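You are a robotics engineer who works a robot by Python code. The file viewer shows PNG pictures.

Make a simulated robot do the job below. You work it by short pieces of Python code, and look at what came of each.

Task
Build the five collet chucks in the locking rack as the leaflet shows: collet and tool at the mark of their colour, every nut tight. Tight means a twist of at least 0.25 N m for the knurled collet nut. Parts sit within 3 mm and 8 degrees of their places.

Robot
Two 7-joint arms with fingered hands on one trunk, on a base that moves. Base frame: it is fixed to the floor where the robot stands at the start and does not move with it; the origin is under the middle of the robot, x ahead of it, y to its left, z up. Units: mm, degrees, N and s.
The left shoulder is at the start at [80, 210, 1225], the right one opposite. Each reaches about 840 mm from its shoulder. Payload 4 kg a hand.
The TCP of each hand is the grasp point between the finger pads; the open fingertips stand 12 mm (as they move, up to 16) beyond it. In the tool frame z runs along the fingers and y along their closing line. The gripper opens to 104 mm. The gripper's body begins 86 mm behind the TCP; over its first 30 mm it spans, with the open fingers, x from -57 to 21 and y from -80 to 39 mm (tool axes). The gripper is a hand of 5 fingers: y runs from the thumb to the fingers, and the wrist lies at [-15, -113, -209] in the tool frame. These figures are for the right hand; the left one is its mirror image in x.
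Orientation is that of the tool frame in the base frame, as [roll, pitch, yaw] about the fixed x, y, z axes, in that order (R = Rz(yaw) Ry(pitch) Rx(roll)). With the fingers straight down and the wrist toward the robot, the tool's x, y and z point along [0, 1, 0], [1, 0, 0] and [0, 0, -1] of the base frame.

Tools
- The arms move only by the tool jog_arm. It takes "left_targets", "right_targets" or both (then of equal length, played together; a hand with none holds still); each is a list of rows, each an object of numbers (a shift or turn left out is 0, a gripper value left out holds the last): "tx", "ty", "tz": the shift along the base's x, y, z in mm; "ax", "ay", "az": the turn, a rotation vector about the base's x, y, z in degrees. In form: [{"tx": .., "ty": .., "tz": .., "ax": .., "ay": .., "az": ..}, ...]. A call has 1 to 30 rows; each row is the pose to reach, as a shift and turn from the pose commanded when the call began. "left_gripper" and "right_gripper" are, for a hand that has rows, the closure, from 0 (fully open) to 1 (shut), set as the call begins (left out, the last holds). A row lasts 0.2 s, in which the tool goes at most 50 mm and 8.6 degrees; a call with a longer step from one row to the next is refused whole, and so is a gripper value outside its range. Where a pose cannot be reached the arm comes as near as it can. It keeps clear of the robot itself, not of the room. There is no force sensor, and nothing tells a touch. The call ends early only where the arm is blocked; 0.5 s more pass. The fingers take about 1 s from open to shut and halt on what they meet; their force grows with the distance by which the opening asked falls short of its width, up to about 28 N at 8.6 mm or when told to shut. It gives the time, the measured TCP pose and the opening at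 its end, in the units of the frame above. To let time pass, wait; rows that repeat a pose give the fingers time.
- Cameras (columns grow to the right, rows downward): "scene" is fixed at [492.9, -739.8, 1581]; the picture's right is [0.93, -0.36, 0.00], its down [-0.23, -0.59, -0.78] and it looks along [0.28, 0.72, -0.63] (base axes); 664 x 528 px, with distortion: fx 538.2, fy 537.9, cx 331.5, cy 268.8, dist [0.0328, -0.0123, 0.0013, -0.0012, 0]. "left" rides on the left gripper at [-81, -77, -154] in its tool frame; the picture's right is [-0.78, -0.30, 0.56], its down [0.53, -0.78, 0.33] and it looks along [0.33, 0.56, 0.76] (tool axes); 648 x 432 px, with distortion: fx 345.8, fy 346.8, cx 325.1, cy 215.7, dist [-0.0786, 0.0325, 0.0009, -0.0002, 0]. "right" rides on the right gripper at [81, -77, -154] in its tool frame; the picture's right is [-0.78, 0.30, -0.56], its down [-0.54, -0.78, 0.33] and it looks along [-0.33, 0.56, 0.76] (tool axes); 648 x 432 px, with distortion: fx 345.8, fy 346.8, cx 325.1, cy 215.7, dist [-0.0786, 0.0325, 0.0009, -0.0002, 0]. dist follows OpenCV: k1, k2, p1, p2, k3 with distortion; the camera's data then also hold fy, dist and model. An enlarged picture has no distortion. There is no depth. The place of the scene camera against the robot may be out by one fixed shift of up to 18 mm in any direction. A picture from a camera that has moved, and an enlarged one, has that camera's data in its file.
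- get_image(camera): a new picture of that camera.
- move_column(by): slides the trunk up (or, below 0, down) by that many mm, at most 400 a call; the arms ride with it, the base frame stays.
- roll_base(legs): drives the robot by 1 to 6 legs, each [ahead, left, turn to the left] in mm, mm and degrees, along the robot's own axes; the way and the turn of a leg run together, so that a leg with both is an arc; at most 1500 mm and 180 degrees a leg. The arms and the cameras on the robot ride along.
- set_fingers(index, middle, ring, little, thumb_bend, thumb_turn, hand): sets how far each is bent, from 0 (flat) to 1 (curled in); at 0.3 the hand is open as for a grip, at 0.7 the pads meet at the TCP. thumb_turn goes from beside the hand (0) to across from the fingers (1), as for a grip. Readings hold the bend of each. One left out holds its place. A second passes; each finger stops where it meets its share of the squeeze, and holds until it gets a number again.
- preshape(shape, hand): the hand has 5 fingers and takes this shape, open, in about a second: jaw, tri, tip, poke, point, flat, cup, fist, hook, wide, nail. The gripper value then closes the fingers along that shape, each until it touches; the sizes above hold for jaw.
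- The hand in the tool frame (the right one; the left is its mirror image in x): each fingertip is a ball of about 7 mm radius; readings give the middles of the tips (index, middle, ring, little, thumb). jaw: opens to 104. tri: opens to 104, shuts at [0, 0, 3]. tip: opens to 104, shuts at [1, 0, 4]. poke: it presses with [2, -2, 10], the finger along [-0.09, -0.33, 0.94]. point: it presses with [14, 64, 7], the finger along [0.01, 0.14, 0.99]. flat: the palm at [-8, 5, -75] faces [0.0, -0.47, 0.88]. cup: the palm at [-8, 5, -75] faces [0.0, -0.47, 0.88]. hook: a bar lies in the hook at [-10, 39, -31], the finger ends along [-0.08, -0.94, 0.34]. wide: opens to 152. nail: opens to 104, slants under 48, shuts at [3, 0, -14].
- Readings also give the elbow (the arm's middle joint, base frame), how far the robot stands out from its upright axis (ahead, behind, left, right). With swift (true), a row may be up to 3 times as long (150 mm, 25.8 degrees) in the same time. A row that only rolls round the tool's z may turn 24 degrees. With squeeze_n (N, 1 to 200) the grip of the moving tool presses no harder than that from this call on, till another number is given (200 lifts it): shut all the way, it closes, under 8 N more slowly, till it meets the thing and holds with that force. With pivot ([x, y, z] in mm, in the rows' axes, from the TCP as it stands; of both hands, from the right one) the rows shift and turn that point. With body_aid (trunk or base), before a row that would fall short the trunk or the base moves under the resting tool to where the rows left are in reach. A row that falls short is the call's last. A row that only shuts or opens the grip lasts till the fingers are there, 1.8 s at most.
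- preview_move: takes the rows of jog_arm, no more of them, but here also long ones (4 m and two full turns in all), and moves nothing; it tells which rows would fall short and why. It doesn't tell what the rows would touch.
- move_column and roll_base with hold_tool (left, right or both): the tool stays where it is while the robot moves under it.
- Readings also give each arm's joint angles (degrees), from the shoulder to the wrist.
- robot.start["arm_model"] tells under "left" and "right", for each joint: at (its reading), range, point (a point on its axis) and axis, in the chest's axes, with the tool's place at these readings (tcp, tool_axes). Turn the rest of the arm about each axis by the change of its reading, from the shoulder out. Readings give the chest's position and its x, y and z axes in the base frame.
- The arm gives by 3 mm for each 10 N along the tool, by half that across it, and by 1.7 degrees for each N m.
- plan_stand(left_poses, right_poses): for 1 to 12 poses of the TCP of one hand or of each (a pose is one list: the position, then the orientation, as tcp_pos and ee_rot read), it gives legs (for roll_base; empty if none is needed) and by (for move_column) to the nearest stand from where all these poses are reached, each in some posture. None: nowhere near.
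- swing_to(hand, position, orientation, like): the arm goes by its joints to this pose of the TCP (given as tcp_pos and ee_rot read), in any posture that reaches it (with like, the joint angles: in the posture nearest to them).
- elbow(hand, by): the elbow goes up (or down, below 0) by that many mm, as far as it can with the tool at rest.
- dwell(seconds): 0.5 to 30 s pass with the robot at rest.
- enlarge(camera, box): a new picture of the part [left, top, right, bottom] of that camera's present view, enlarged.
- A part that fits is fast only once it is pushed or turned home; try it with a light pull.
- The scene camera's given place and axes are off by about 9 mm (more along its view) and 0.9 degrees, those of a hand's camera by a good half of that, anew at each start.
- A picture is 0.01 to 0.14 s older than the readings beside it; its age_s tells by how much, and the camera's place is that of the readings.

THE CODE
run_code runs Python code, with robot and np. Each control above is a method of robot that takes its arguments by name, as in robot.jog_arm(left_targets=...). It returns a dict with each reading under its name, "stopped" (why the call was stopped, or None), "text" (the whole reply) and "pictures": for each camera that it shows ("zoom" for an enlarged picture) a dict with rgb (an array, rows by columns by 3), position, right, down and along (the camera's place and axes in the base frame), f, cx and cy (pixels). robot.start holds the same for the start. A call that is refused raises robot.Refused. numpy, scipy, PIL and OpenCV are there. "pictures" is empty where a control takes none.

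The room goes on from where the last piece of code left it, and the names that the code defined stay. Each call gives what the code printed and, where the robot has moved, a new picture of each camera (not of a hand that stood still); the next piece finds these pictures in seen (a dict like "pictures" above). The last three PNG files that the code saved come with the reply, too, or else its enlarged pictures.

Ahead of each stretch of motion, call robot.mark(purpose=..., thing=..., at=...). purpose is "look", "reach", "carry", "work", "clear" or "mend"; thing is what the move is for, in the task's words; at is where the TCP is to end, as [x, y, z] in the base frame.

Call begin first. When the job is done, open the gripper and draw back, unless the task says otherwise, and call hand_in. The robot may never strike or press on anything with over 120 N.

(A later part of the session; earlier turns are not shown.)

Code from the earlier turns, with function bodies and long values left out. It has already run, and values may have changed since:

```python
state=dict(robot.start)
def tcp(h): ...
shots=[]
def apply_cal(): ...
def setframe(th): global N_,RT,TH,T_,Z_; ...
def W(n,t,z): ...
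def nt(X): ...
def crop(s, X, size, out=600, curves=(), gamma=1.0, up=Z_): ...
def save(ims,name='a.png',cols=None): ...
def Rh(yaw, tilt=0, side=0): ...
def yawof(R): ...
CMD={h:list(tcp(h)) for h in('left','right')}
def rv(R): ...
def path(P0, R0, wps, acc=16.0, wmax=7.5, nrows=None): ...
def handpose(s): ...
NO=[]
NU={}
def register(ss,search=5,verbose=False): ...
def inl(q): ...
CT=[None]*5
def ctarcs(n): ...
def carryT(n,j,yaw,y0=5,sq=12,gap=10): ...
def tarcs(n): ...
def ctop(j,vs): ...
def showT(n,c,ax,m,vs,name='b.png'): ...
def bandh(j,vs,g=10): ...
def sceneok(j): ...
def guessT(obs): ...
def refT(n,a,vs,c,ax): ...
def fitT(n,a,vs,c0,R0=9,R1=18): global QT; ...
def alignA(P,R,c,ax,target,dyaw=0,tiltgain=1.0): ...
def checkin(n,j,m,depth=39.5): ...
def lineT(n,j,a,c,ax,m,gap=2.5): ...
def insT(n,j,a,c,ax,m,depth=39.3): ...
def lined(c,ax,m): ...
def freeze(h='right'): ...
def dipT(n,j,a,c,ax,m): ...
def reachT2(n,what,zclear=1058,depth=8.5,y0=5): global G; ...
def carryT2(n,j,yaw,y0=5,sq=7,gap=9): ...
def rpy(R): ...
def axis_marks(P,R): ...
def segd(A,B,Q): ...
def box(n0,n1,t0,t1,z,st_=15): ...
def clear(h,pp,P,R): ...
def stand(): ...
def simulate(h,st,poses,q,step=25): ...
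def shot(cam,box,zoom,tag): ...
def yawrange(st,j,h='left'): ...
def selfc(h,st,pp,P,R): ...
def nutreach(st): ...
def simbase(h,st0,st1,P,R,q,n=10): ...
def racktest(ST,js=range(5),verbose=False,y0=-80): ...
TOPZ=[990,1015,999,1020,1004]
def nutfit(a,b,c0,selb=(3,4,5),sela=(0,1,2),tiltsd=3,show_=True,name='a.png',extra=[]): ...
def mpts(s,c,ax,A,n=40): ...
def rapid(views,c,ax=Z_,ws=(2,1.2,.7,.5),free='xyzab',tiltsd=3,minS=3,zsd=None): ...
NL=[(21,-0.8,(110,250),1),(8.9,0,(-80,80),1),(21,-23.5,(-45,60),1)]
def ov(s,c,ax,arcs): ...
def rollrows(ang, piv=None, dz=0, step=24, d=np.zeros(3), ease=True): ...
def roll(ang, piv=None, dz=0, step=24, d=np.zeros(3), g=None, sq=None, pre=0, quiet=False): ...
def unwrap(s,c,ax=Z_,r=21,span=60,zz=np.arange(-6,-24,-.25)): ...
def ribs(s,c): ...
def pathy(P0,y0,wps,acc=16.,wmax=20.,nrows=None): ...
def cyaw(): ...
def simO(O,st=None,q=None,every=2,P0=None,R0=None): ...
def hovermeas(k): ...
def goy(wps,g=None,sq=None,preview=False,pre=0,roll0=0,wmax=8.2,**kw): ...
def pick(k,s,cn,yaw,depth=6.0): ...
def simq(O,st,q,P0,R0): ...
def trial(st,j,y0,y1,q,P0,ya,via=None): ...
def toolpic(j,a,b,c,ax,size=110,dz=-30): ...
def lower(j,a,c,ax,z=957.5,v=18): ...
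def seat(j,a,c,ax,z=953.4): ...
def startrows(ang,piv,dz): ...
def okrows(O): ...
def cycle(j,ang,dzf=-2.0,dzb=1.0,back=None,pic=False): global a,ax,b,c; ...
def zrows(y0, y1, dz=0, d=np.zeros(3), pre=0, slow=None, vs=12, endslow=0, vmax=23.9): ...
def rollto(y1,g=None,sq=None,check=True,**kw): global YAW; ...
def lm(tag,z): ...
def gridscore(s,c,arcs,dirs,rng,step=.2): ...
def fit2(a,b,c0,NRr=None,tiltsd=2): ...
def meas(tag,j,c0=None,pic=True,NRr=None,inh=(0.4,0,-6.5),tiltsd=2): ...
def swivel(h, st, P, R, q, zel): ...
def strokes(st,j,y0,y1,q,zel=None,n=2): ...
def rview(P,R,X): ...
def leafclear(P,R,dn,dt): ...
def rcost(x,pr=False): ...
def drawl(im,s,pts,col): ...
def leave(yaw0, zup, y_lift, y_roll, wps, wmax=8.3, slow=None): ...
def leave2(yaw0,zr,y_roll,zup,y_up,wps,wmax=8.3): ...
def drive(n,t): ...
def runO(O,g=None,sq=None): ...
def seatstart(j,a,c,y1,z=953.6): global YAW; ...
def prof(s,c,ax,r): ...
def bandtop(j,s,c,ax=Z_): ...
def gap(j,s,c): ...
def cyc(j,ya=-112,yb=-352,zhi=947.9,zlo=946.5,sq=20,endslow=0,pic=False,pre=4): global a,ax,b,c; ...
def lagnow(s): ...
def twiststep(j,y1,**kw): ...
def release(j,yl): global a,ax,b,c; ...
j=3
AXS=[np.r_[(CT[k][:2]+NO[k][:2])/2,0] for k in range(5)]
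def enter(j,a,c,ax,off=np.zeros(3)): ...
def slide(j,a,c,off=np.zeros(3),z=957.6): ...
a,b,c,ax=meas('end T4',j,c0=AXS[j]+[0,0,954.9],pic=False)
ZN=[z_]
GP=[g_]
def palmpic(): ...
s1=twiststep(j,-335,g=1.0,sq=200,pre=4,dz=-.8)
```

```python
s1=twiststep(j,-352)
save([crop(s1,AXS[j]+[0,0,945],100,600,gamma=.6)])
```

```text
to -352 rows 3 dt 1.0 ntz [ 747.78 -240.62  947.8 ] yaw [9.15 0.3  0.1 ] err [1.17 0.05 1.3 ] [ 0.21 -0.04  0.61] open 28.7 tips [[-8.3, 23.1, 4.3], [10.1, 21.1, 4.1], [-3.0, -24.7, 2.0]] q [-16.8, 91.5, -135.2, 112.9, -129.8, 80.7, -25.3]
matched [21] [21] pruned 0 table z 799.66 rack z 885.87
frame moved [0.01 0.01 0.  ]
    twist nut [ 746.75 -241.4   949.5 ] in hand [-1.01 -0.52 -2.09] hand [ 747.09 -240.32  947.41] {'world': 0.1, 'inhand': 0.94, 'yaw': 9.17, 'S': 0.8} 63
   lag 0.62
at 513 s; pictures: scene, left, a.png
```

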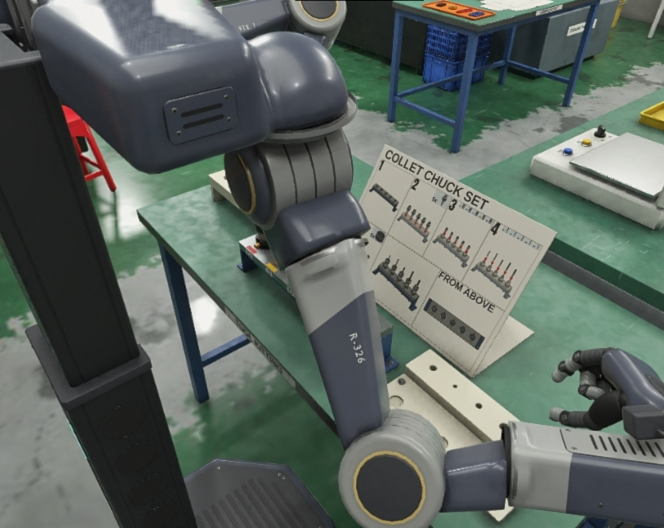

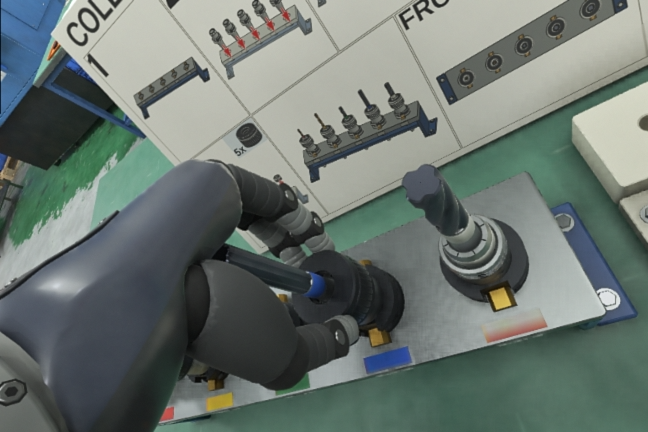

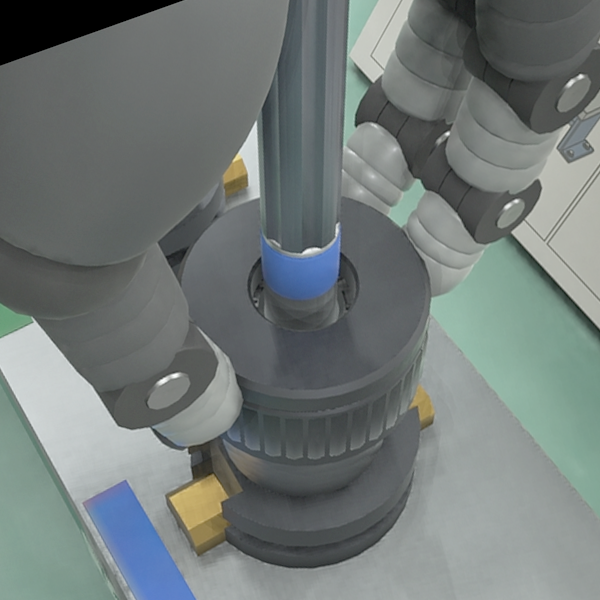

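```python
yl=yawof(handpose(s1)[1])[0];release(j,yl)
```

```text
left rows 3 t 514.6 ntz [ 746.95 -241.31  949.7 ] ypr [8.65 0.4  0.  ] err [ 0.33 -0.64  0.2 ] [0.1  0.04 0.11] open 57.5 q [-16.7, 92.0, -135.0, 113.3, -129.7, 80.5, -25.8]
matched [35, 99] [35, 100] pruned 1 table z 799.67 rack z 885.88
frame moved [-0.   -0.    0.01]
nut [ 747.27 -240.99  949.15] off [0.76 0.18] tilt [-0.05  1.39] in hand [0.21 0.41 1.07] [ 1.47 -0.17] fit 99 (np.float64(0.43), np.float64(0.55)) side z 948.90 over nose 17.53
  tips [-9.7, 35.6, 4.3] [9.1, 35.8, 4.0] [0.0, -36.1, 3.5] hand [ 746.9  -241.26  950.22] [8.63 0.33 0.09]
{'world': 8.11, 'inhand': 9.48, 'yaw': 8.63, 'S': 0.73} (16.2, np.float64(948.590204525405)) spring back 0.54 deg = 0.32 N m
sync left [ 0.29 -0.59  0.72] [ 0.2  -0.01  0.08]
at 515 s; pictures: scene, left, a.png
```

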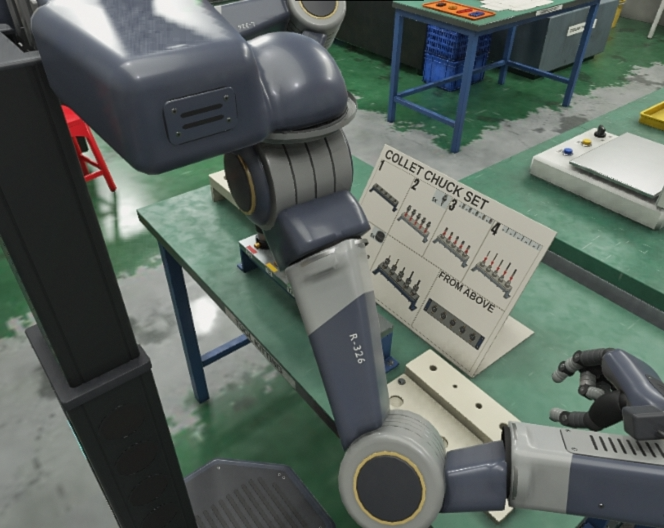

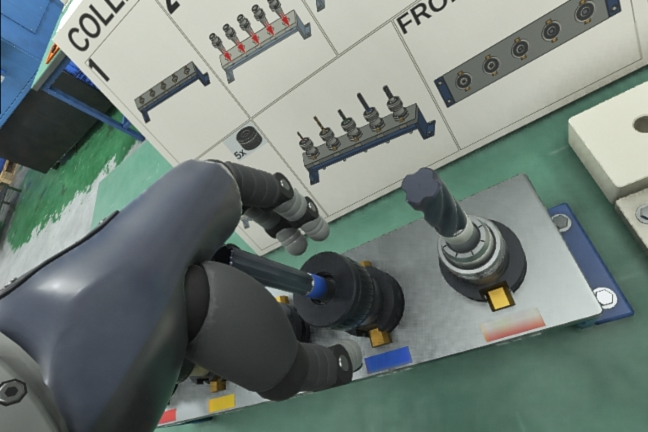

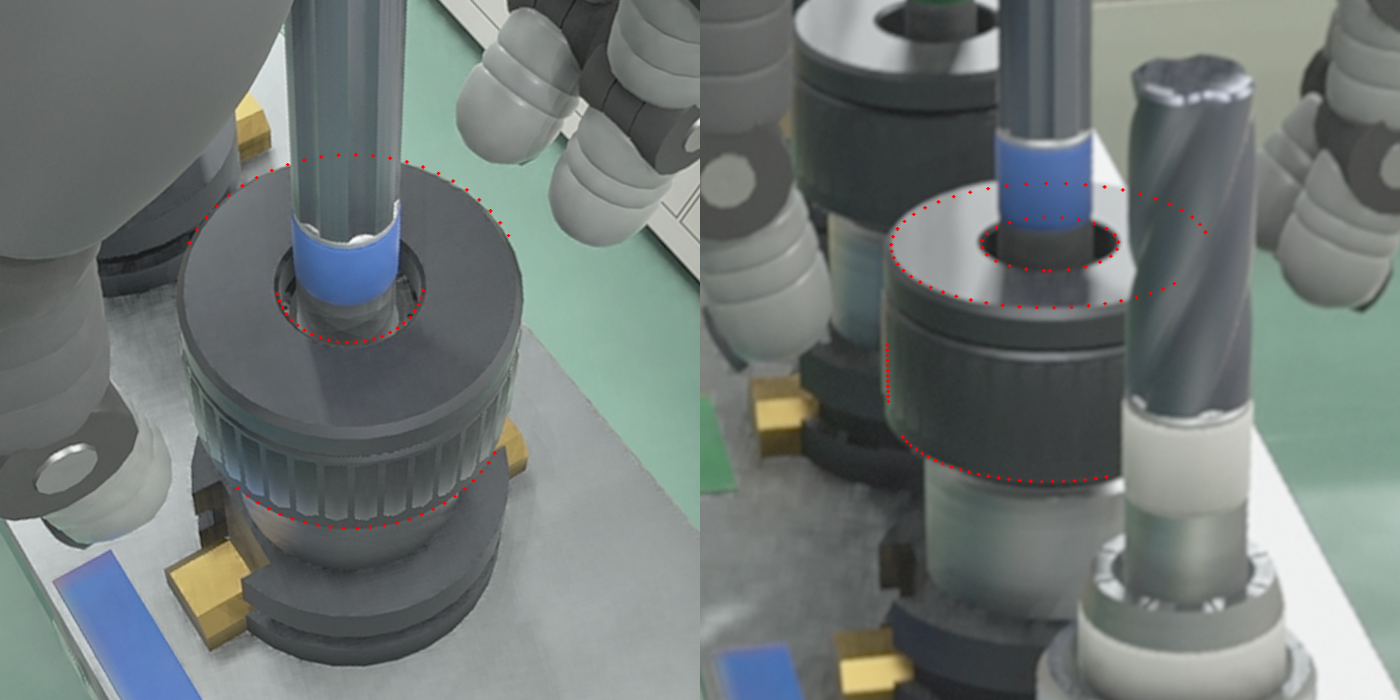

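```python
robot.mark(purpose='work',thing='collet nut',at=[float(x) for x in AXS[j]+[0,0,947.5]])
YAW=yawof(CMD['left'][1])[0]-360
rollto(-318,dz=947.2-CMD['left'][0][2],d=(AXS[j]-CMD['left'][0])*[1,1,0])
s0_,_=lm('open',949.5);print('lag open %.2f'%lagnow(s0_))
s1=twiststep(j,-348,g=1.0,sq=200,pre=4,dz=-.6)
save([crop(s1,AXS[j]+[0,0,945],100,600,gamma=.6)])
```

```text
to -318 rows 3 dt 1.0 ntz [ 746.1  -241.36  947.  ] yaw [42.15  0.4   0.4 ] err [-0.44 -0.15 -0.2 ] [0.19 0.26 0.15] open 57.5 tips [[-9.7, 35.6, 4.3], [9.1, 35.8, 4.0], [0.0, -36.1, 3.5]] q [-18.9, 86.1, -125.3, 100.6, -110.1, 92.1, -11.5]
matched [27] [27] pruned 1 table z 799.67 rack z 885.88
frame moved [0.01 0.01 0.  ]
    open nut [ 747.47 -241.41  949.5 ] in hand [-0.93  0.77 -2.32] hand [ 746.25 -241.23  947.19] {'world': 7.46, 'inhand': 5.42, 'yaw': 42.04, 'S': 0.76} 55
lag open 0.04
to -348 rows 8 dt 2.0 ntz [ 746.19 -238.26  946.4 ] yaw [12.55  0.5   0.4 ] err [-0.34  2.95 -0.2 ] [0.27 0.23 0.55] open 29.6 tips [[-7.3, 23.6, 4.1], [9.5, 20.1, 3.8], [-5.6, -24.9, 2.2]] q [-16.9, 91.2, -133.8, 112.2, -127.0, 82.2, -24.3]
matched [21] [21] pruned 0 table z 799.67 rack z 885.89
frame moved [-0.  0. -0.]
    twist nut [ 747.81 -239.76  949.5 ] in hand [-2.39  1.25 -2.93] hand [ 746.04 -237.68  946.6 ] {'world': 6.33, 'inhand': 3.78, 'yaw': 12.55, 'S': 0.29} 23
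   lag 0.55
at 518 s; pictures: scene, left, a.png
```

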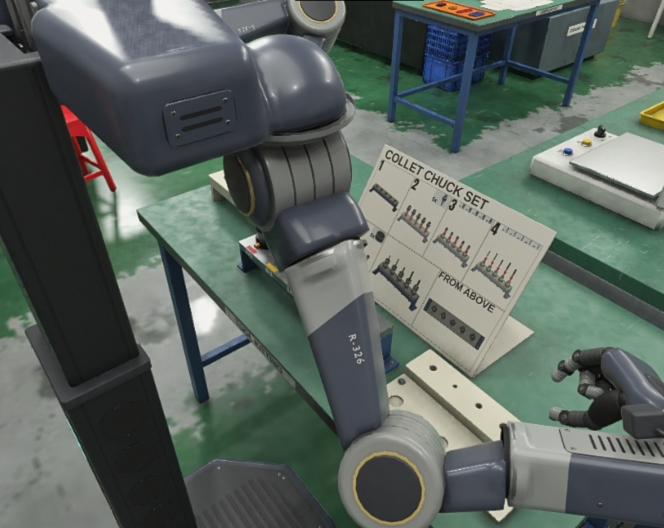

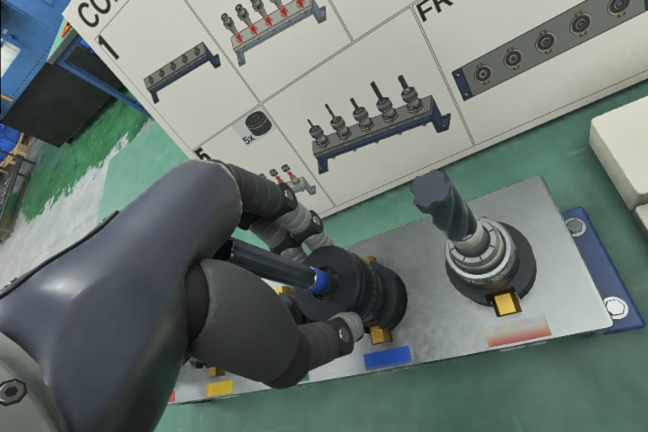

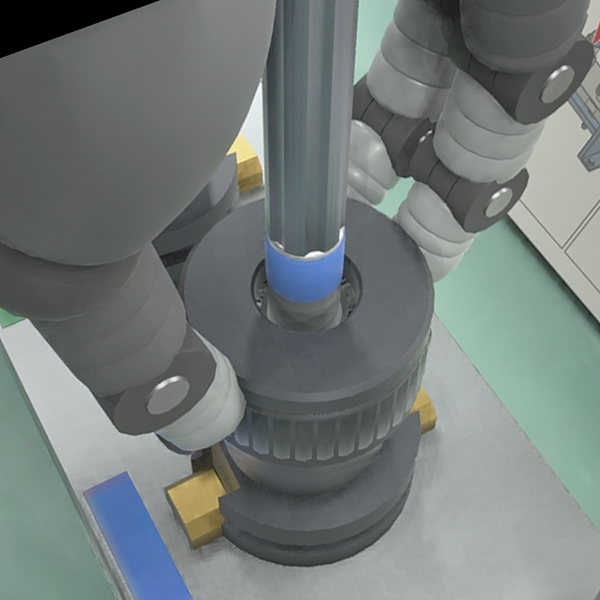

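```python
def lfit(s,z=949.5,c0=None):
    c0=AXS[j]+[0,0,z] if c0 is None else c0;cc,sc=gridscore(s,c0,NL,[N_,T_],4);cc,_,q=rapid([(s,NL)],cc,free='xy',ws=(.8,.6));return cc,sc,q
ims=[]
for s in [x for x in shots if x['cam']=='left' and x['tag'] in('twist','open','rel')][-5:]:
    cc,sc,q=lfit(s);P,R=handpose(s);print(s['tag'],nt(cc),round(sc,2),round(inl(q)),'in hand',R.T@(cc-P),ribs(s,cc));ims.append(crop(s,cc-[0,0,8],70,450,ov(s,cc,Z_,NL),gamma=.6))
save(ims[1:],cols=4)
```

```text
twist [ 746.92 -241.26  949.5 ] 0.33 69 in hand [-0.99 -0.62 -2.14] {'world': 5.77, 'inhand': 0.05, 'yaw': 25.72, 'S': 0.8}
twist [ 746.78 -241.4   949.5 ] 0.39 60 in hand [-1.02 -0.5  -2.1 ] {'world': 0.02, 'inhand': 0.86, 'yaw': 9.17, 'S': 0.8}
rel [ 746.79 -241.25  949.5 ] 0.43 49 in hand [ 0.02 -0.11  0.71] {'world': 8.92, 'inhand': 0.29, 'yaw': 8.63, 'S': 0.79}
open [ 747.49 -238.16  949.5 ] 0.2 25 in hand [ 1.46  2.96 -2.32] {'world': 7.05, 'inhand': 5.02, 'yaw': 42.03, 'S': 0.19}
twist [ 747.09 -241.89  949.5 ] 0.3 46 in hand [-4.32  0.08 -2.93] {'world': 5.49, 'inhand': 2.94, 'yaw': 12.55, 'S': 0.78}
at 518 s; pictures: a.png
```

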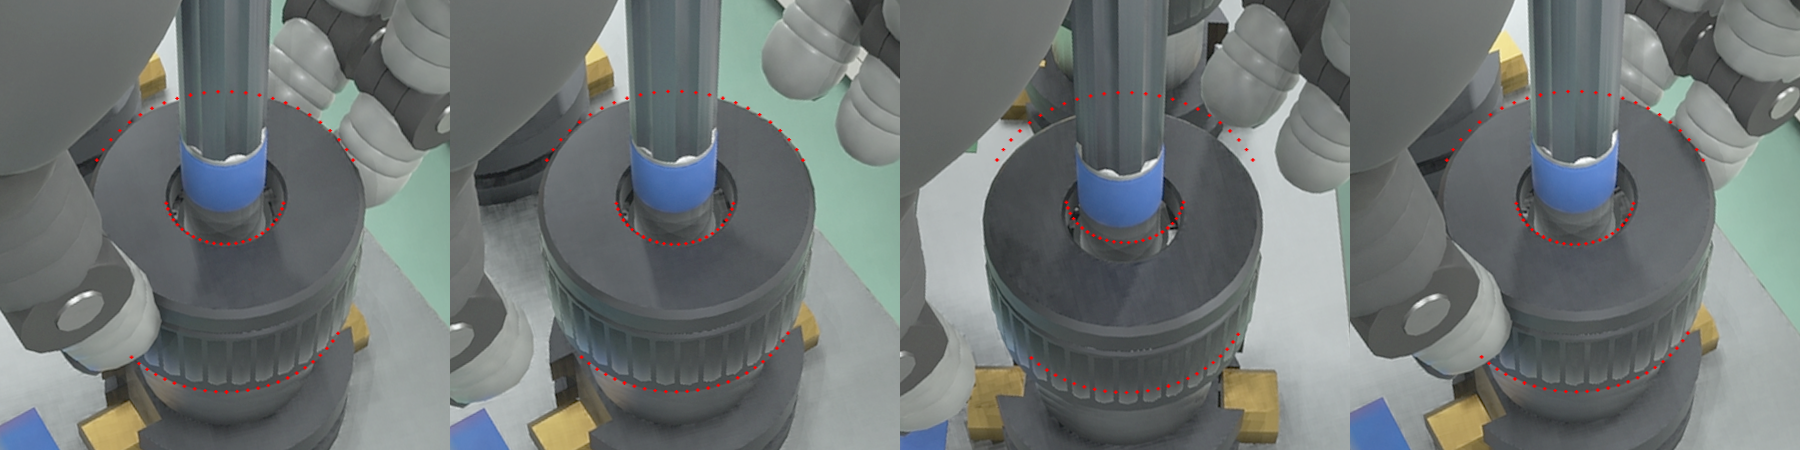

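```python
def twiststep(j,y1,**kw):
    rollto(y1,endslow=70,**kw);s=shot('left',[230,100,648,432],3,'twist');register([s]);apply_cal()
    cc,_,q=max([rapid([(s,NL)],AXS[j]+W(dn,dt,949.5),free='xy',ws=(1.5,1,.6)) for dn in(-1,0,1) for dt in(-1,0,1)],key=lambda o:inl(o[2]));P,R=handpose(s)
    print('   nut',nt(cc-AXS[j]),'in hand',R.T@(cc-P),'hand',nt(P),ribs(s,cc),round(inl(q)),'lag %.2f'%lagnow(s));save([crop(s,cc-[0,0,5],100,600,ov(s,cc,Z_,NL),gamma=.6)]);return s
s1=twiststep(j,-361)
```

```text
to -361 rows 2 dt 0.9 ntz [ 745.57 -237.55  946.6 ] yaw [-0.05  0.2   0.6 ] err [-0.96  3.66  0.  ] [ 0.51 -0.14  0.95] open 29.4 tips [[-7.3, 23.6, 4.1], [9.5, 20.1, 3.8], [-5.1, -25.2, 3.4]] q [-15.8, 93.6, -138.3, 115.8, -135.6, 76.6, -29.4]
matched [18] [18] pruned 0 table z 799.67 rack z 885.89
frame moved [-0.  0. -0.]
   nut [  0.29  -0.57 949.5 ] in hand [-4.02  0.08 -3.2 ] hand [ 746.74 -237.73  946.34] {'world': 1.96, 'inhand': 2.06, 'yaw': -0.11, 'S': 0.76} 50 lag 0.89
at 518 s; pictures: scene, left, a.png
```

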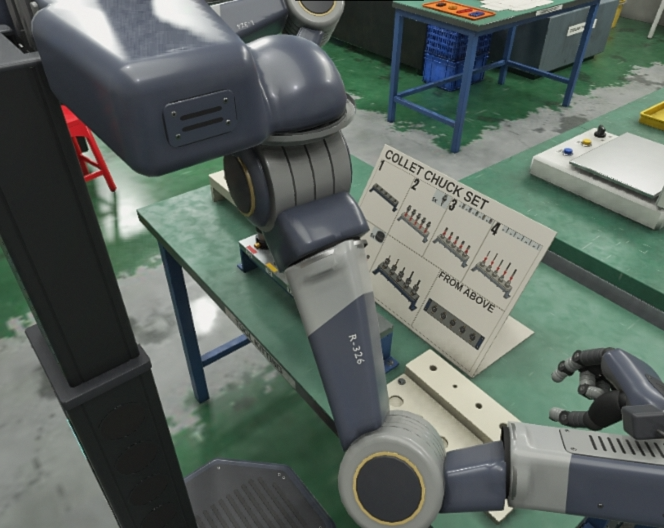

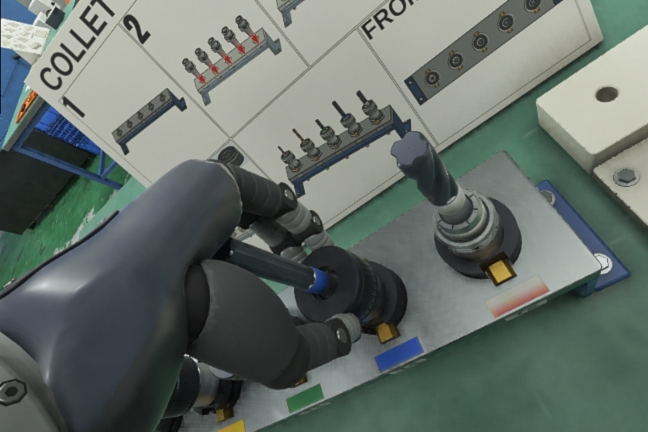

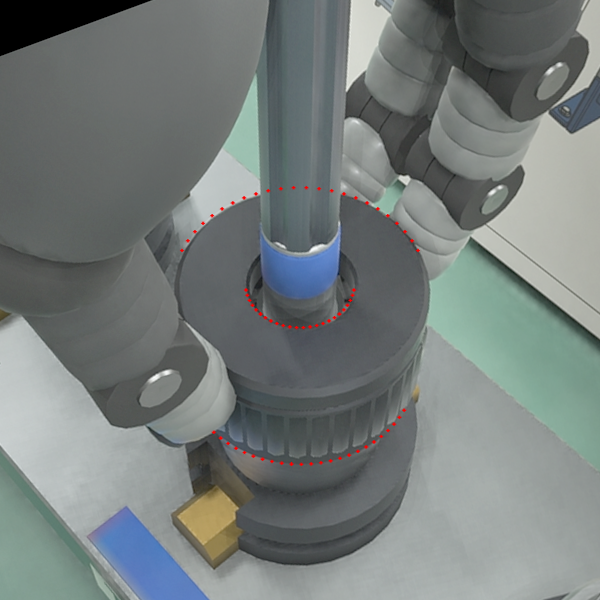

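```python
s1=twiststep(j,-367);yl=yawof(handpose(s1)[1])[0];release(j,yl)
```

```text
to -367 rows 1 dt 0.7 ntz [ 745.79 -237.51  946.6 ] yaw [-6.25  0.1   0.4 ] err [-0.74  3.7   0.  ] [ 0.28 -0.27  0.75] open 29.4 tips [[-9.1, 25.6, 4.0], [10.0, 20.9, 3.7], [-0.7, -23.6, 3.0]] q [-13.9, 92.5, -140.1, 116.7, -142.0, 74.6, -32.5]
matched [19] [19] pruned 2 table z 799.67 rack z 885.89
frame moved [ 0.   -0.01 -0.  ]
   nut [  0.26  -0.39 949.5 ] in hand [-3.74  0.32 -3.06] hand [ 746.88 -237.82  946.46] {'world': 5.13, 'inhand': 1.32, 'yaw': -6.19, 'S': 0.78} 51 lag 0.81
left rows 3 t 521.0 ntz [ 747.21 -240.44  950.8 ] ypr [-7.35  0.3   0.3 ] err [0.67 0.77 1.2 ] [ 0.21 -0.06 -0.35] open 57.5 q [-13.8, 93.3, -139.9, 117.2, -142.1, 73.8, -33.2]
matched [37, 98] [37, 99] pruned 5 table z 799.67 rack z 885.90
frame moved [-0.    0.    0.01]
nut [ 747.21 -240.66  948.18] off [0.7  0.51] tilt [-0.83  1.31] in hand [0.67 0.94 1.7 ] [ 1.46 -1.3 ] fit 117 (np.float64(0.53), np.float64(0.57)) side z 948.70 over nose 16.56
  tips [-9.1, 35.9, 5.0] [8.6, 35.9, 3.8] [0.3, -36.2, 2.7] hand [ 746.2  -241.21  949.88] [-7.31  0.31  0.27]
{'world': 6.28, 'inhand': 3.59, 'yaw': -7.31, 'S': 0.74} (16.1, np.float64(948.707544302304)) spring back 1.11 deg = 0.66 N m
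sync left [-0.34  0.    0.28] [ 0.18 -0.05 -0.31]
at 521 s; pictures: scene, left, a.png
```

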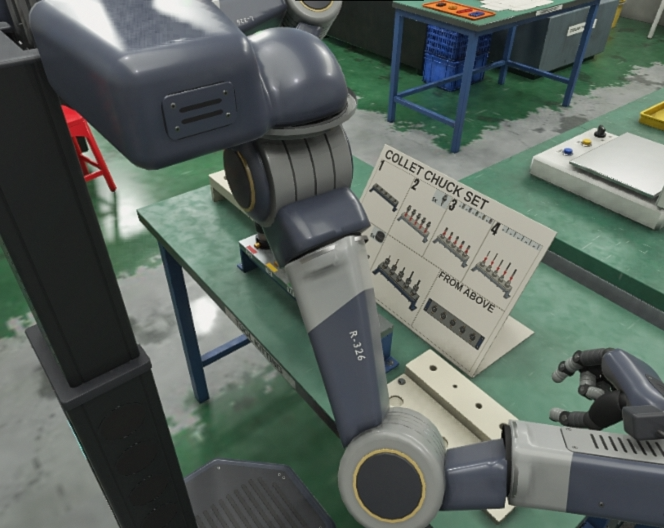

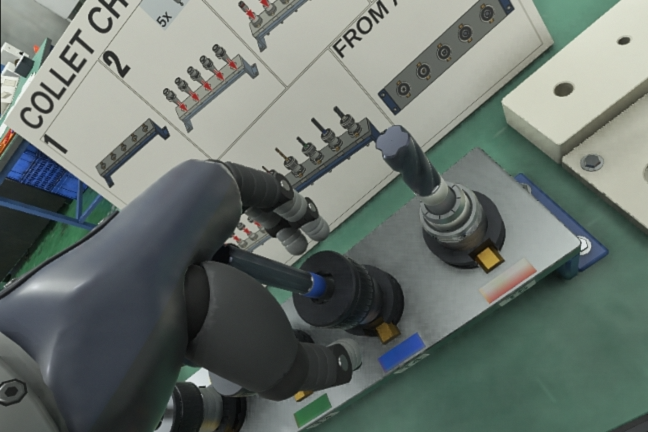

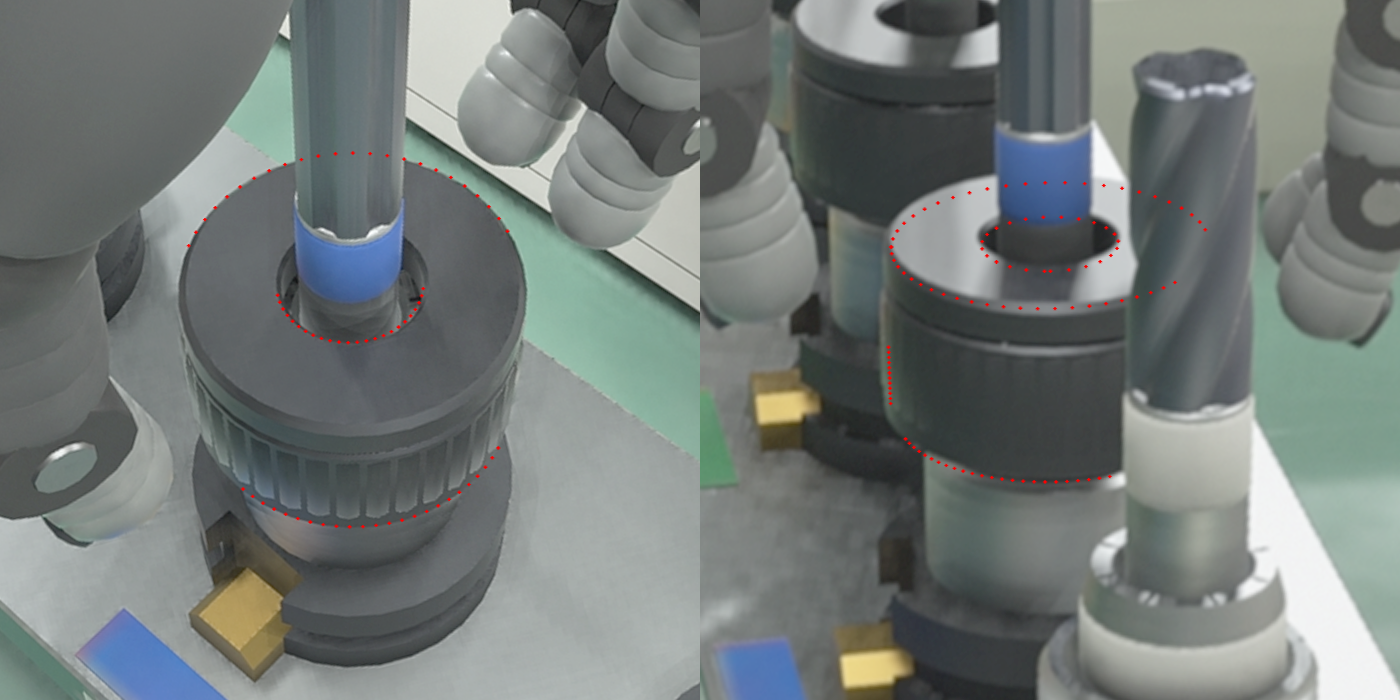

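```python
YAW=yawof(CMD['left'][1])[0]-360;FB=(572,-215);YB=-365;print(YAW)
dB=W(FB[0]-stand()[0],FB[1]-stand()[1],0);Pb=NU['b']+[0,0,48]-dB;print(nt(Pb))
P0=CMD['left'][0]
wp=[(np.r_[P0[:2],1054],-350,48,12),(W(870,-60,1062),-355,48,70),(Pb+W(-45,0,70),YB,48,50),(Pb,YB,35)]
O=pathy(P0,YAW,wp,wmax=8.2,acc=20);print(len(O),okrows(O));q=simO(O,every=1)
stB=(*FB,0,1326);Pn=Pb+dB;q=simO(pathy(Pn,YB,[(NU['b']-[0,0,6],YB)]),st=stB,q=q,P0=Pn,R0=Rh(YB),every=3)
print('right hand vs leaflet',leafclear(*CMD['right'],*nt(dB)[:2]))
```

```text
-367.30641377077666
[1078.25   72.92  871.99]
16 True
   0 [ 746. -241.  969.] -4 err 0 [  -7.   90. -132.  118. -141.   80.  -40.] elbow [ 814.  -49. 1350.] (46, 'wrist', 'tools') 58
   1 [ 746. -241. 1005.] 2 err 0 [  -6.   93. -123.  120. -132.   86.  -41.] elbow [ 814.  -40. 1361.] (77, 'wrist', 'tools') 30
   2 [ 748. -239. 1051.] 9 err 0 [  -6.   99. -115.  121. -120.   92.  -39.] elbow [ 810.  -36. 1388.] (118, 'wrist', 'tools') 15
   3 [ 773. -202. 1056.] 9 err 0 [   5.  101. -115.  125. -124.   88.  -45.] elbow [ 804.   21. 1400.] (123, 'wrist', 'tools') 40
   4 [ 799. -165. 1057.] 8 err 0 [  18.  100. -115.  127. -130.   83.  -55.] elbow [ 787.   85. 1398.] (135, 'wrist', 'tools') 66
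   5 [ 824. -127. 1059.] 7 err 0 [  32.   99. -114.  127. -134.   78.  -66.] elbow [ 755.  145. 1390.] (127, 'wrist', 'tools') 92
   6 [ 851.  -90. 1058.] 6 err 0 [  44.   97. -112.  125. -136.   71.  -79.] elbow [ 716.  193. 1377.] (128, 'wrist', 'tools') 119
   7 [ 880.  -56. 1049.] 4 err 0 [  52.   93. -111.  120. -138.   64.  -91.] elbow [ 683.  221. 1358.] (134, 'wrist', 'tools') 152
   8 [ 911.  -27. 1032.] 2 err 0 [  56.   89. -112.  113. -138.   57. -102.] elbow [ 665.  234. 1338.] (144, 'wrist', 'tools') 190
   9 [ 942.   -2. 1009.] 1 err 0 [  58.   86. -112.  104. -137.   50. -112.] elbow [ 658.  237. 1320.] (124, 'wrist', 'leaf') 228
   10 [973.  24. 987.] -1 err 0 [  57.   83. -113.   94. -133.   43. -121.] elbow [ 660.  235. 1308.] (109, 'wrist', 'leaf') 249
   11 [1003.   49.  964.] -3 err 0 [  55.   82. -115.   83. -126.   35. -131.] elbow [ 671.  228. 1301.] (86, 'cam', 'leaf') 270
   12 [1031.   66.  938.] -4 err 0 [  51.   80. -117.   72. -117.   29. -142.] elbow [ 688.  215. 1291.] (65, 'cam', 'leaf') 263
   13 [1054.   73.  909.] -5 err 0 [  46.   76. -118.   61. -110.   25. -151.] elbow [ 706.  197. 1273.] (48, 'cam', 'leaf') 254
   14 [1071.   73.  884.] -5 err 0 [  42.   72. -116.   52. -104.   23. -159.] elbow [ 717.  179. 1251.] (38, 'cam', 'leaf') 244
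   15 [1078.   73.  872.] -5 err 0 [  40.   69. -114.   48. -101.   23. -164.] elbow [ 721.  170. 1237.] (36, 'cam', 'leaf') 238
   0 [1211.   94.  861.] -5 err 0 [  40.   69. -114.   48. -102.   22. -164.] elbow [ 852.  191. 1226.] (113, 'cam', 'leaf') 238
   3 [1211.   94.  818.] -5 err 2 [  35.   66. -121.   39.  -90.   15. -170.] elbow [ 866.  167. 1213.] (96, 'wrist', 'table') 228
right hand vs leaflet 183.10379724406926
at 521 s; pictures: scene
```

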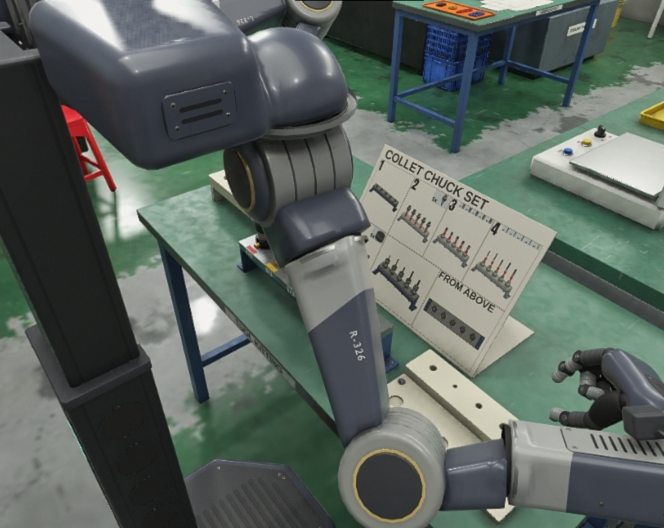

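```python
FB=(580,-262);YB=-325
dB=W(FB[0]-stand()[0],FB[1]-stand()[1],0);Pb=NU['b']+[0,0,75]-dB;print(nt(Pb))
wp=[(np.r_[P0[:2],1054],-350,48,12),(W(865,-40,1062),-335,48,70),(Pb+W(-55,-5,70),YB,48,50),(Pb,YB,35)]
O=pathy(P0,YAW,wp,wmax=8.2,acc=20);print(len(O),okrows(O));q=simO(O,every=1)
stB=(*FB,0,1326);Pn=Pb+dB;q=simO(pathy(Pn,YB,[(NU['b']-[0,0,6],YB)]),st=stB,q=q,P0=Pn,R0=Rh(YB),every=3)
```

```text
[1070.25  119.92  898.99]
16 True
   0 [ 746. -241.  969.] -4 err 0 [  -7.   90. -132.  118. -141.   80.  -40.] elbow [ 814.  -49. 1350.] (46, 'wrist', 'tools') 57
   1 [ 746. -241. 1007.] 2 err 0 [  -6.   93. -123.  120. -132.   87.  -41.] elbow [ 814.  -40. 1363.] (79, 'wrist', 'tools') 29
   2 [ 749. -237. 1052.] 10 err 0 [  -5.   99. -114.  122. -120.   92.  -39.] elbow [ 810.  -34. 1390.] (120, 'wrist', 'tools') 16
   3 [ 772. -197. 1056.] 13 err 0 [   5.  101. -115.  125. -122.   90.  -42.] elbow [ 805.   17. 1400.] (123, 'wrist', 'tools') 40
   4 [ 796. -157. 1057.] 16 err 0 [  16.  101. -115.  126. -125.   87.  -47.] elbow [ 791.   72. 1401.] (135, 'wrist', 'tools') 65
   5 [ 820. -117. 1059.] 19 err 0 [  27.  100. -114.  126. -128.   84.  -54.] elbow [ 767.  125. 1397.] (127, 'wrist', 'tools') 90
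   6 [ 844.  -77. 1059.] 22 err 0 [  38.   99. -113.  125. -131.   81.  -61.] elbow [ 736.  169. 1390.] (127, 'wrist', 'tools') 116
   7 [ 871.  -39. 1053.] 25 err 0 [  45.   97. -113.  121. -133.   77.  -69.] elbow [ 709.  199. 1378.] (133, 'wrist', 'tools') 145
   8 [ 899.   -5. 1040.] 27 err 0 [  50.   94. -113.  114. -135.   73.  -75.] elbow [ 691.  216. 1362.] (144, 'wrist', 'tools') 179
   9 [ 929.   26. 1022.] 29 err 0 [  52.   90. -114.  107. -136.   69.  -80.] elbow [ 682.  223. 1345.] (129, 'cam', 'leaf') 217
   10 [ 959.   57. 1004.] 31 err 0 [  53.   87. -114.   98. -137.   65.  -85.] elbow [ 679.  225. 1329.] (94, 'cam', 'leaf') 239
   11 [989.  88. 985.] 33 err 0 [  52.   84. -114.   88. -136.   60.  -90.] elbow [ 682.  222. 1314.] (69, 'cam', 'leaf') 260
   12 [1018.  109.  962.] 35 err 0 [  50.   81. -114.   78. -135.   56.  -94.] elbow [ 692.  213. 1296.] (55, 'cam', 'leaf') 263
   13 [1042.  117.  935.] 35 err 0 [  45.   77. -114.   68. -135.   52.  -97.] elbow [ 707.  197. 1277.] (49, 'cam', 'leaf') 255
   14 [1061.  119.  910.] 35 err 0 [  41.   74. -114.   58. -134.   48.  -99.] elbow [ 721.  179. 1261.] (50, 'cam', 'leaf') 245
   15 [1070.  120.  899.] 35 err 0 [  39.   73. -114.   54. -133.   46. -100.] elbow [ 727.  170. 1253.] (54, 'cam', 'leaf') 241
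   0 [1211.   94.  884.] 35 err 0 [  39.   72. -114.   53. -134.   45.  -99.] elbow [ 868.  143. 1242.] (91, 'fore', 'leaf') 240
   3 [1211.   94.  818.] 35 err 0 [  33.   64. -116.   40. -136.   37.  -99.] elbow [ 875.  112. 1203.] (80, 'fore', 'leaf') 223
at 521 s; pictures: scene
```

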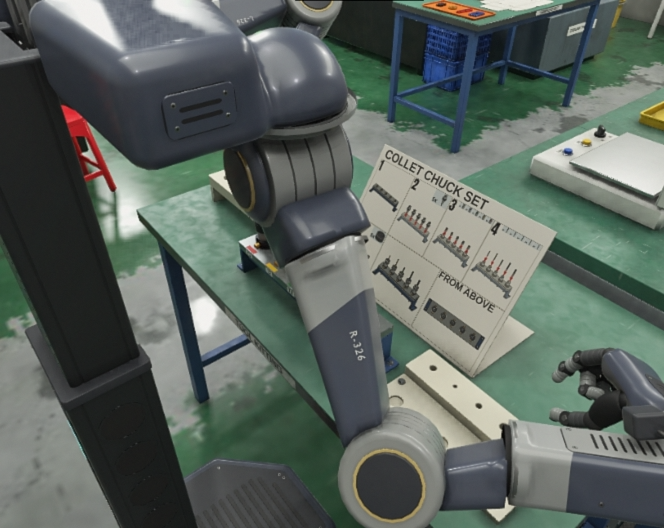

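```python
robot.mark(purpose='reach',thing='collet nut',at=[float(x) for x in NU['b']-[0,0,6]])
if runO(O) and np.linalg.norm(tcp('left')[0]-Pb)<5:
    YAW=YB;drive(*FB)
    sA=shot('left',[100,0,648,432],3,'hover b');register([sA]);apply_cal()
    c_,sc_=gridscore(sA,NU['b'],NL,[N_,T_],6,.3);cn,_,q=rapid([(sA,NL)],c_,free='xy',ws=(1,.6));print(nt(cn),nt(NU['b']),sc_,q);save([crop(sA,cn-[0,0,10],160,600,ov(sA,cn,Z_,NL),gamma=.6)])
```

```text
left rows 16 t 525.8 ntz [1070.72  120.02  899.7 ] ypr [35.25  0.1  -0.1 ] err [0.47 0.09 0.71] [-0.18 -0.38  0.25] open 57.2 q [37.3, 78.3, -124.5, 56.4, -127.3, 42.0, -92.9]
  elbow [ 747.78  167.08 1282.3 ]
base [ 582.55 -262.21   -0.35 1334.7 ] t 527.8 t: 527.8
left ntz [1212.87   87.47  899.1 ] ypr [34.75  0.3   0.1 ] open 57.2 q [37.3, 78.2, -124.5, 56.5, -127.5, 42.0, -92.7] elbow [ 887.92  140.36 1283.7 ]
right ntz [ 874.67 -715.64 1055.4 ] ypr [ 35.26 -19.72  32.84] open 32.7 q [97.1, 49.3, -53.5, 62.9, 102.6, -115.3, -61.3] elbow [ 616.21 -687.14 1128.1 ]
matched [4] [4] pruned 0 table z 799.67 rack z 885.88
frame moved [-0.01  0.   -0.01]
[1210.64   93.83  823.99] [1210.52   94.05  823.99] 0.9920532135040118 {(281, 0): (40, -0.05, 0.04), (281, 1): (40, 0.08, 0.08), (281, 2): (40, -0.2, 0.06)}
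at 528 s; pictures: scene, right, left, a.png
```

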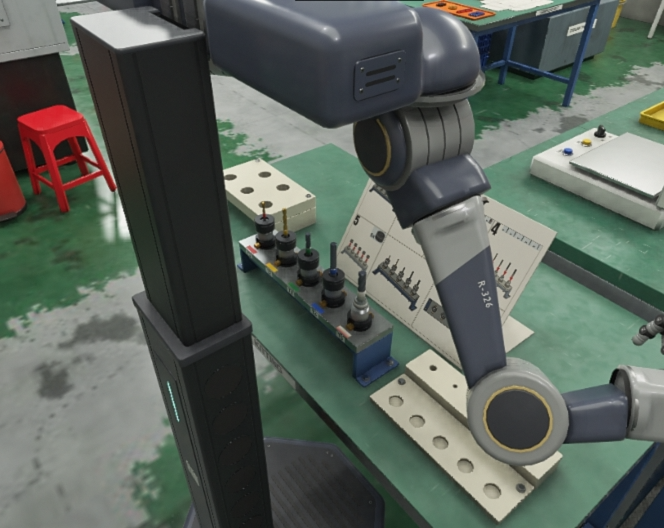

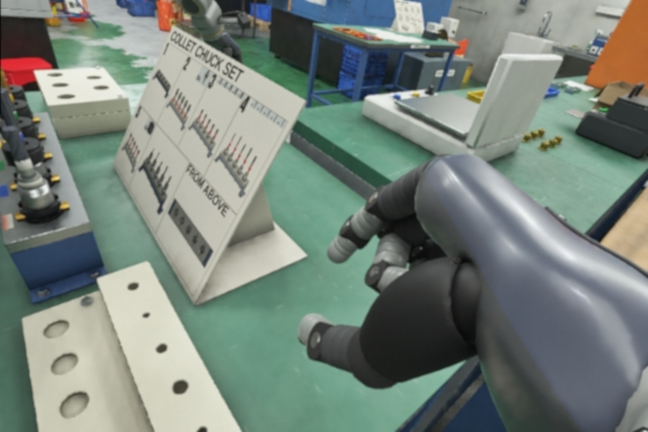

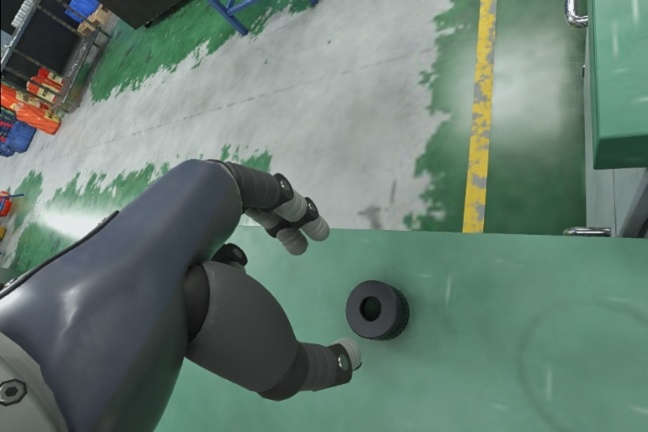

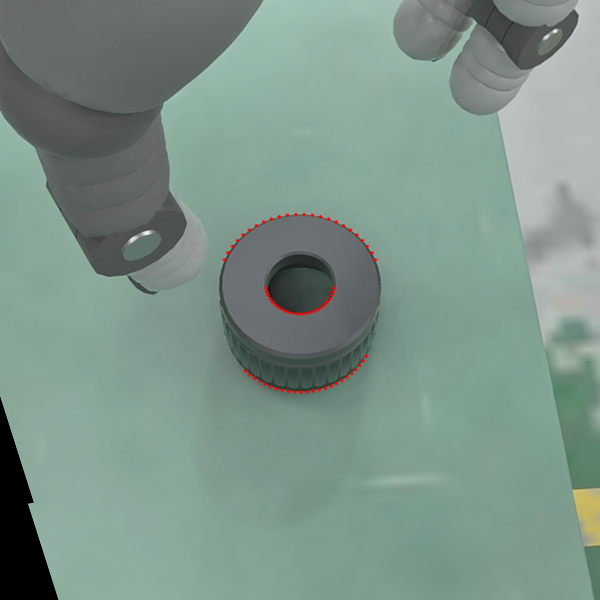

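```python
O=path(*CMD['left'],[(cn-[0,0,6.5],Rh(35),16)])
if okrows(O): ih=pick('b',sA,cn,35,depth=6.5)
```

```text
sync left [ 1.55  0.   -0.21] [-0.22 -0.43  0.24]
left rows 5 t 529.2 ntz [1209.36   92.81  818.6 ] ypr [34.75  0.3   0.1 ] err [-1.28 -1.02  1.11] [-0.09  0.3  -0.25] open 57.2 q [32.0, 66.9, -126.4, 40.8, -130.2, 33.5, -92.3]
in hand before closing [-0.4   1.18 -6.19] {(282, 0): (39, -0.17, 0.08), (282, 1): (39, 0.02, 0.02), (282, 2): (40, -0.18, 0.08)}
left rows 1 t 530.9 ntz [1209.26   92.83  818.6 ] ypr [34.75  0.3   0.1 ] err [-1.38 -1.    1.11] [-0.09  0.3  -0.25] open 34.2 q [32.1, 66.9, -126.5, 40.9, -130.4, 33.6, -92.1]
  tips [[-9.3, 23.8, 3.4], [8.9, 22.7, 3.5], [25.0, -8.3, -59.8], [34.9, -8.4, -64.9], [0.5, -25.9, 3.4]] [0.57, 0.58, 0.98, 0.99, 0.57, 1.0]
in hand [-0.99  0.3  -6.17] {(283, 0): (40, -0.14, 0.09), (283, 1): (39, 0.03, 0.03), (283, 2): (39, -0.21, 0.06)}
at 531 s; pictures: scene, left, a.png
```

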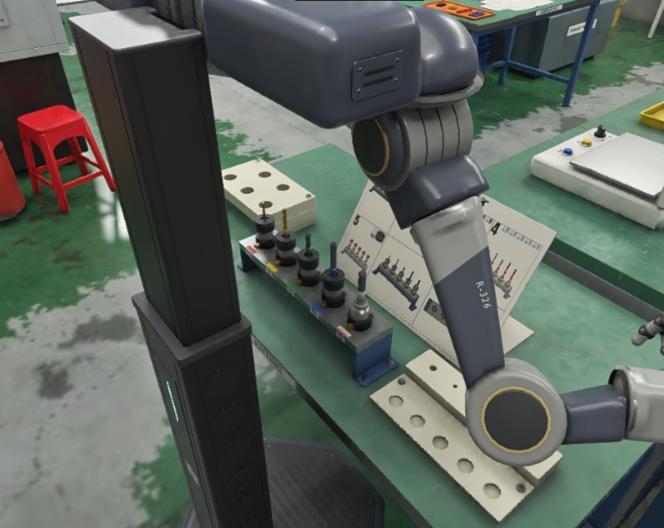

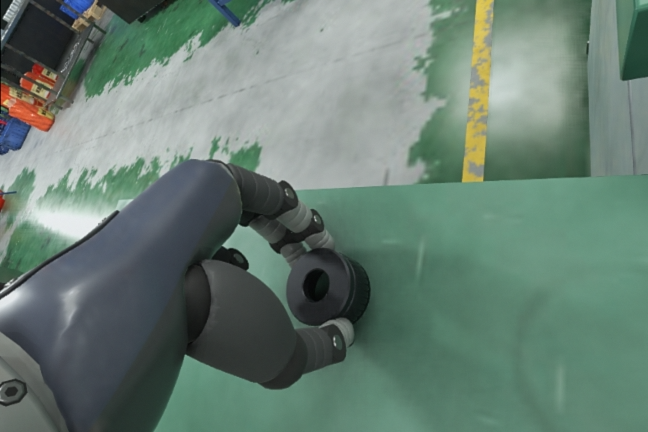

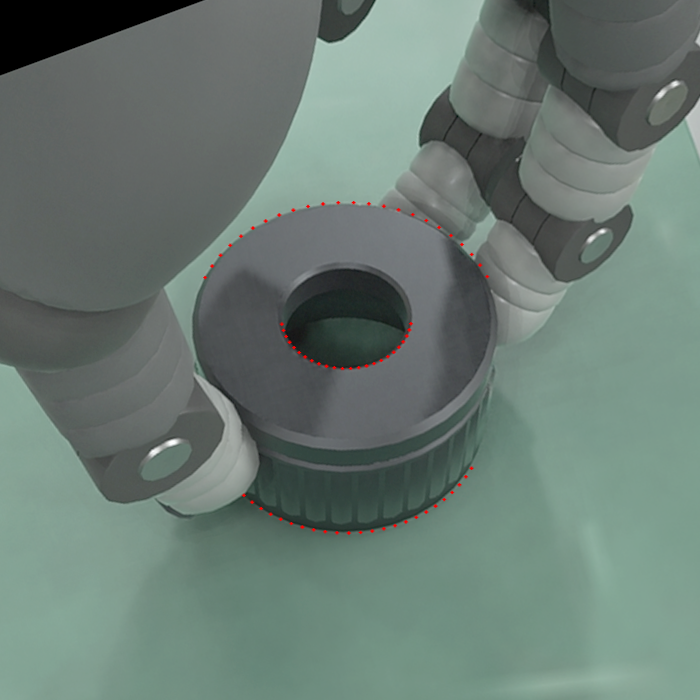

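```python
j=4;AXS=[np.r_[(CT[k][:2]+NO[k][:2])/2,0] for k in range(5)]
robot.mark(purpose='carry',thing='collet nut',at=[float(x) for x in AXS[j]+[0,0,949]])
P0=CMD['left'][0];YAW=YB
O=pathy(P0,YAW,[(P0+W(-5,0,60),YB+5,45,30),(np.r_[P0[:2],1105]+W(-90,-30,0),-290,45)],wmax=8.2);q=simO(O,every=3)
if runO(O):
    drive(440,nt(AXS[j])[1]+6)
    P0=CMD['left'][0];YAW=yawof(CMD['left'][1])[0]-360;Ph=AXS[j]+[0,0,TOPZ[j]+27]
    Oc=pathy(P0,YAW,[(W(840,-200,1095),-235,45,80),(Ph+W(20,12,36),-203,45,20),(Ph,-197,20)],wmax=8.2);q=simO(Oc,every=3)
    if runO(Oc):
        YAW=-197
        a,b,c,ax=meas('hover T5',j,inh=ih,pic=False);toolpic(j,a,b,c,ax)
```

```text
0 [1209.   94.  833.] 36 err 0 [  34.   66. -120.   43. -134.   38.  -94.] elbow [ 882.  115. 1224.] (79, 'fore', 'leaf') 227
   3 [1180.   85.  947.] 49 err 0 [  42.   79. -114.   68. -133.   63.  -82.] elbow [ 868.  158. 1288.] (88, 'fore', 'leaf') 252
   6 [1134.   69. 1069.] 65 err 0 [  44.   94. -107.   84. -120.   85.  -69.] elbow [ 862.  167. 1365.] (131, 'wrist', 'leaf') 257
   8 [1121.   64. 1105.] 70 err 0 [  44.   99. -105.   87. -114.   90.  -65.] elbow [ 859.  165. 1392.] (152, 'wrist', 'leaf') 254
left rows 9 t 533.2 ntz [1119.68   63.4  1104.  ] ypr [69.85  0.1  -0.1 ] err [-0.96 -0.43 -1.  ] [-0.13 -0.06 -0.15] open 33.9 q [44.4, 101.9, -106.9, 88.2, -111.4, 88.6, -64.1]
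  elbow [ 856.77  163.83 1402.5 ]
base [ 436.78 -314.21    0.05 1335.5 ] t 534.4 t: 534.4
left ntz [ 969.53   12.83 1107.5 ] ypr [70.05 -0.1  -0.3 ] open 33.9 q [44.3, 101.8, -107.0, 87.8, -111.4, 88.4, -64.3] elbow [ 712.93  115.12 1403.6 ]
right ntz [ 727.72 -768.43 1057.7 ] ypr [ 35.53 -19.99  32.8 ] open 32.7 q [96.9, 49.3, -53.6, 62.8, 102.5, -115.0, -61.2] elbow [ 474.72 -739.49 1130.7 ]
   0 [ 964.    2. 1108.] 73 err 0 [  42.  101. -106.   88. -111.   92.  -60.] elbow [ 716.  107. 1400.] (145, 'wrist', 'leaf') 249
   3 [ 911.  -83. 1102.] 95 err 0 [  27.  104. -110.   88.  -93.  104.  -29.] elbow [ 762.   45. 1414.] (155, 'wrist', 'leaf') 226
   6 [ 853. -178. 1096.] 119 err 0 [  12.  104. -113.   83.  -70.  106.    4.] elbow [ 792.  -26. 1416.] (160, 'cam', 'leaf') 204
   9 [ 797. -263. 1078.] 144 err 0 [   3.   98. -111.   78.  -56.  102.   34.] elbow [ 807.  -69. 1387.] (165, 'wrist', 'tools') 198
   12 [ 752. -316. 1041.] 161 err 0 [   0.   89. -108.   78.  -56.   94.   55.] elbow [ 813.  -84. 1340.] (125, 'wrist', 'tools') 199
   13 [ 747. -319. 1031.] 163 err 0 [   1.   87. -107.   79.  -57.   92.   57.] elbow [ 813.  -83. 1329.] (115, 'wrist', 'tools') 199
left rows 14 t 538.0 ntz [ 750.7  -318.36 1026.5 ] ypr [162.95   0.    -0.3 ] err [ 4.18  0.83 -4.5 ] [ 0.04 -0.22 -0.05] open 33.8 q [-1.1, 92.7, -114.3, 79.5, -50.7, 87.0, 54.1]
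  elbow [ 817.24  -90.67 1358.9 ]
matched [4, 110] [3, 111] pruned 2 table z 799.68 rack z 885.89
frame moved [0.02 0.01 0.  ]
nut [ 750.88 -316.57 1032.18] off [4.34 2.61] tilt [-1.27 -2.39] in hand [-1.43 -0.29 -5.66] [2.4  0.57] fit 146 (np.float64(0.58), np.float64(0.63)) side z 1032.09 over nose 100.58
  tips [-9.3, 23.8, 3.4] [7.8, 22.6, 4.2] [-1.2, -24.8, 2.5] hand [ 750.19 -317.82 1026.52] [162.93  -0.06  -0.26]
at 538 s; pictures: scene, right, left, a.png
```

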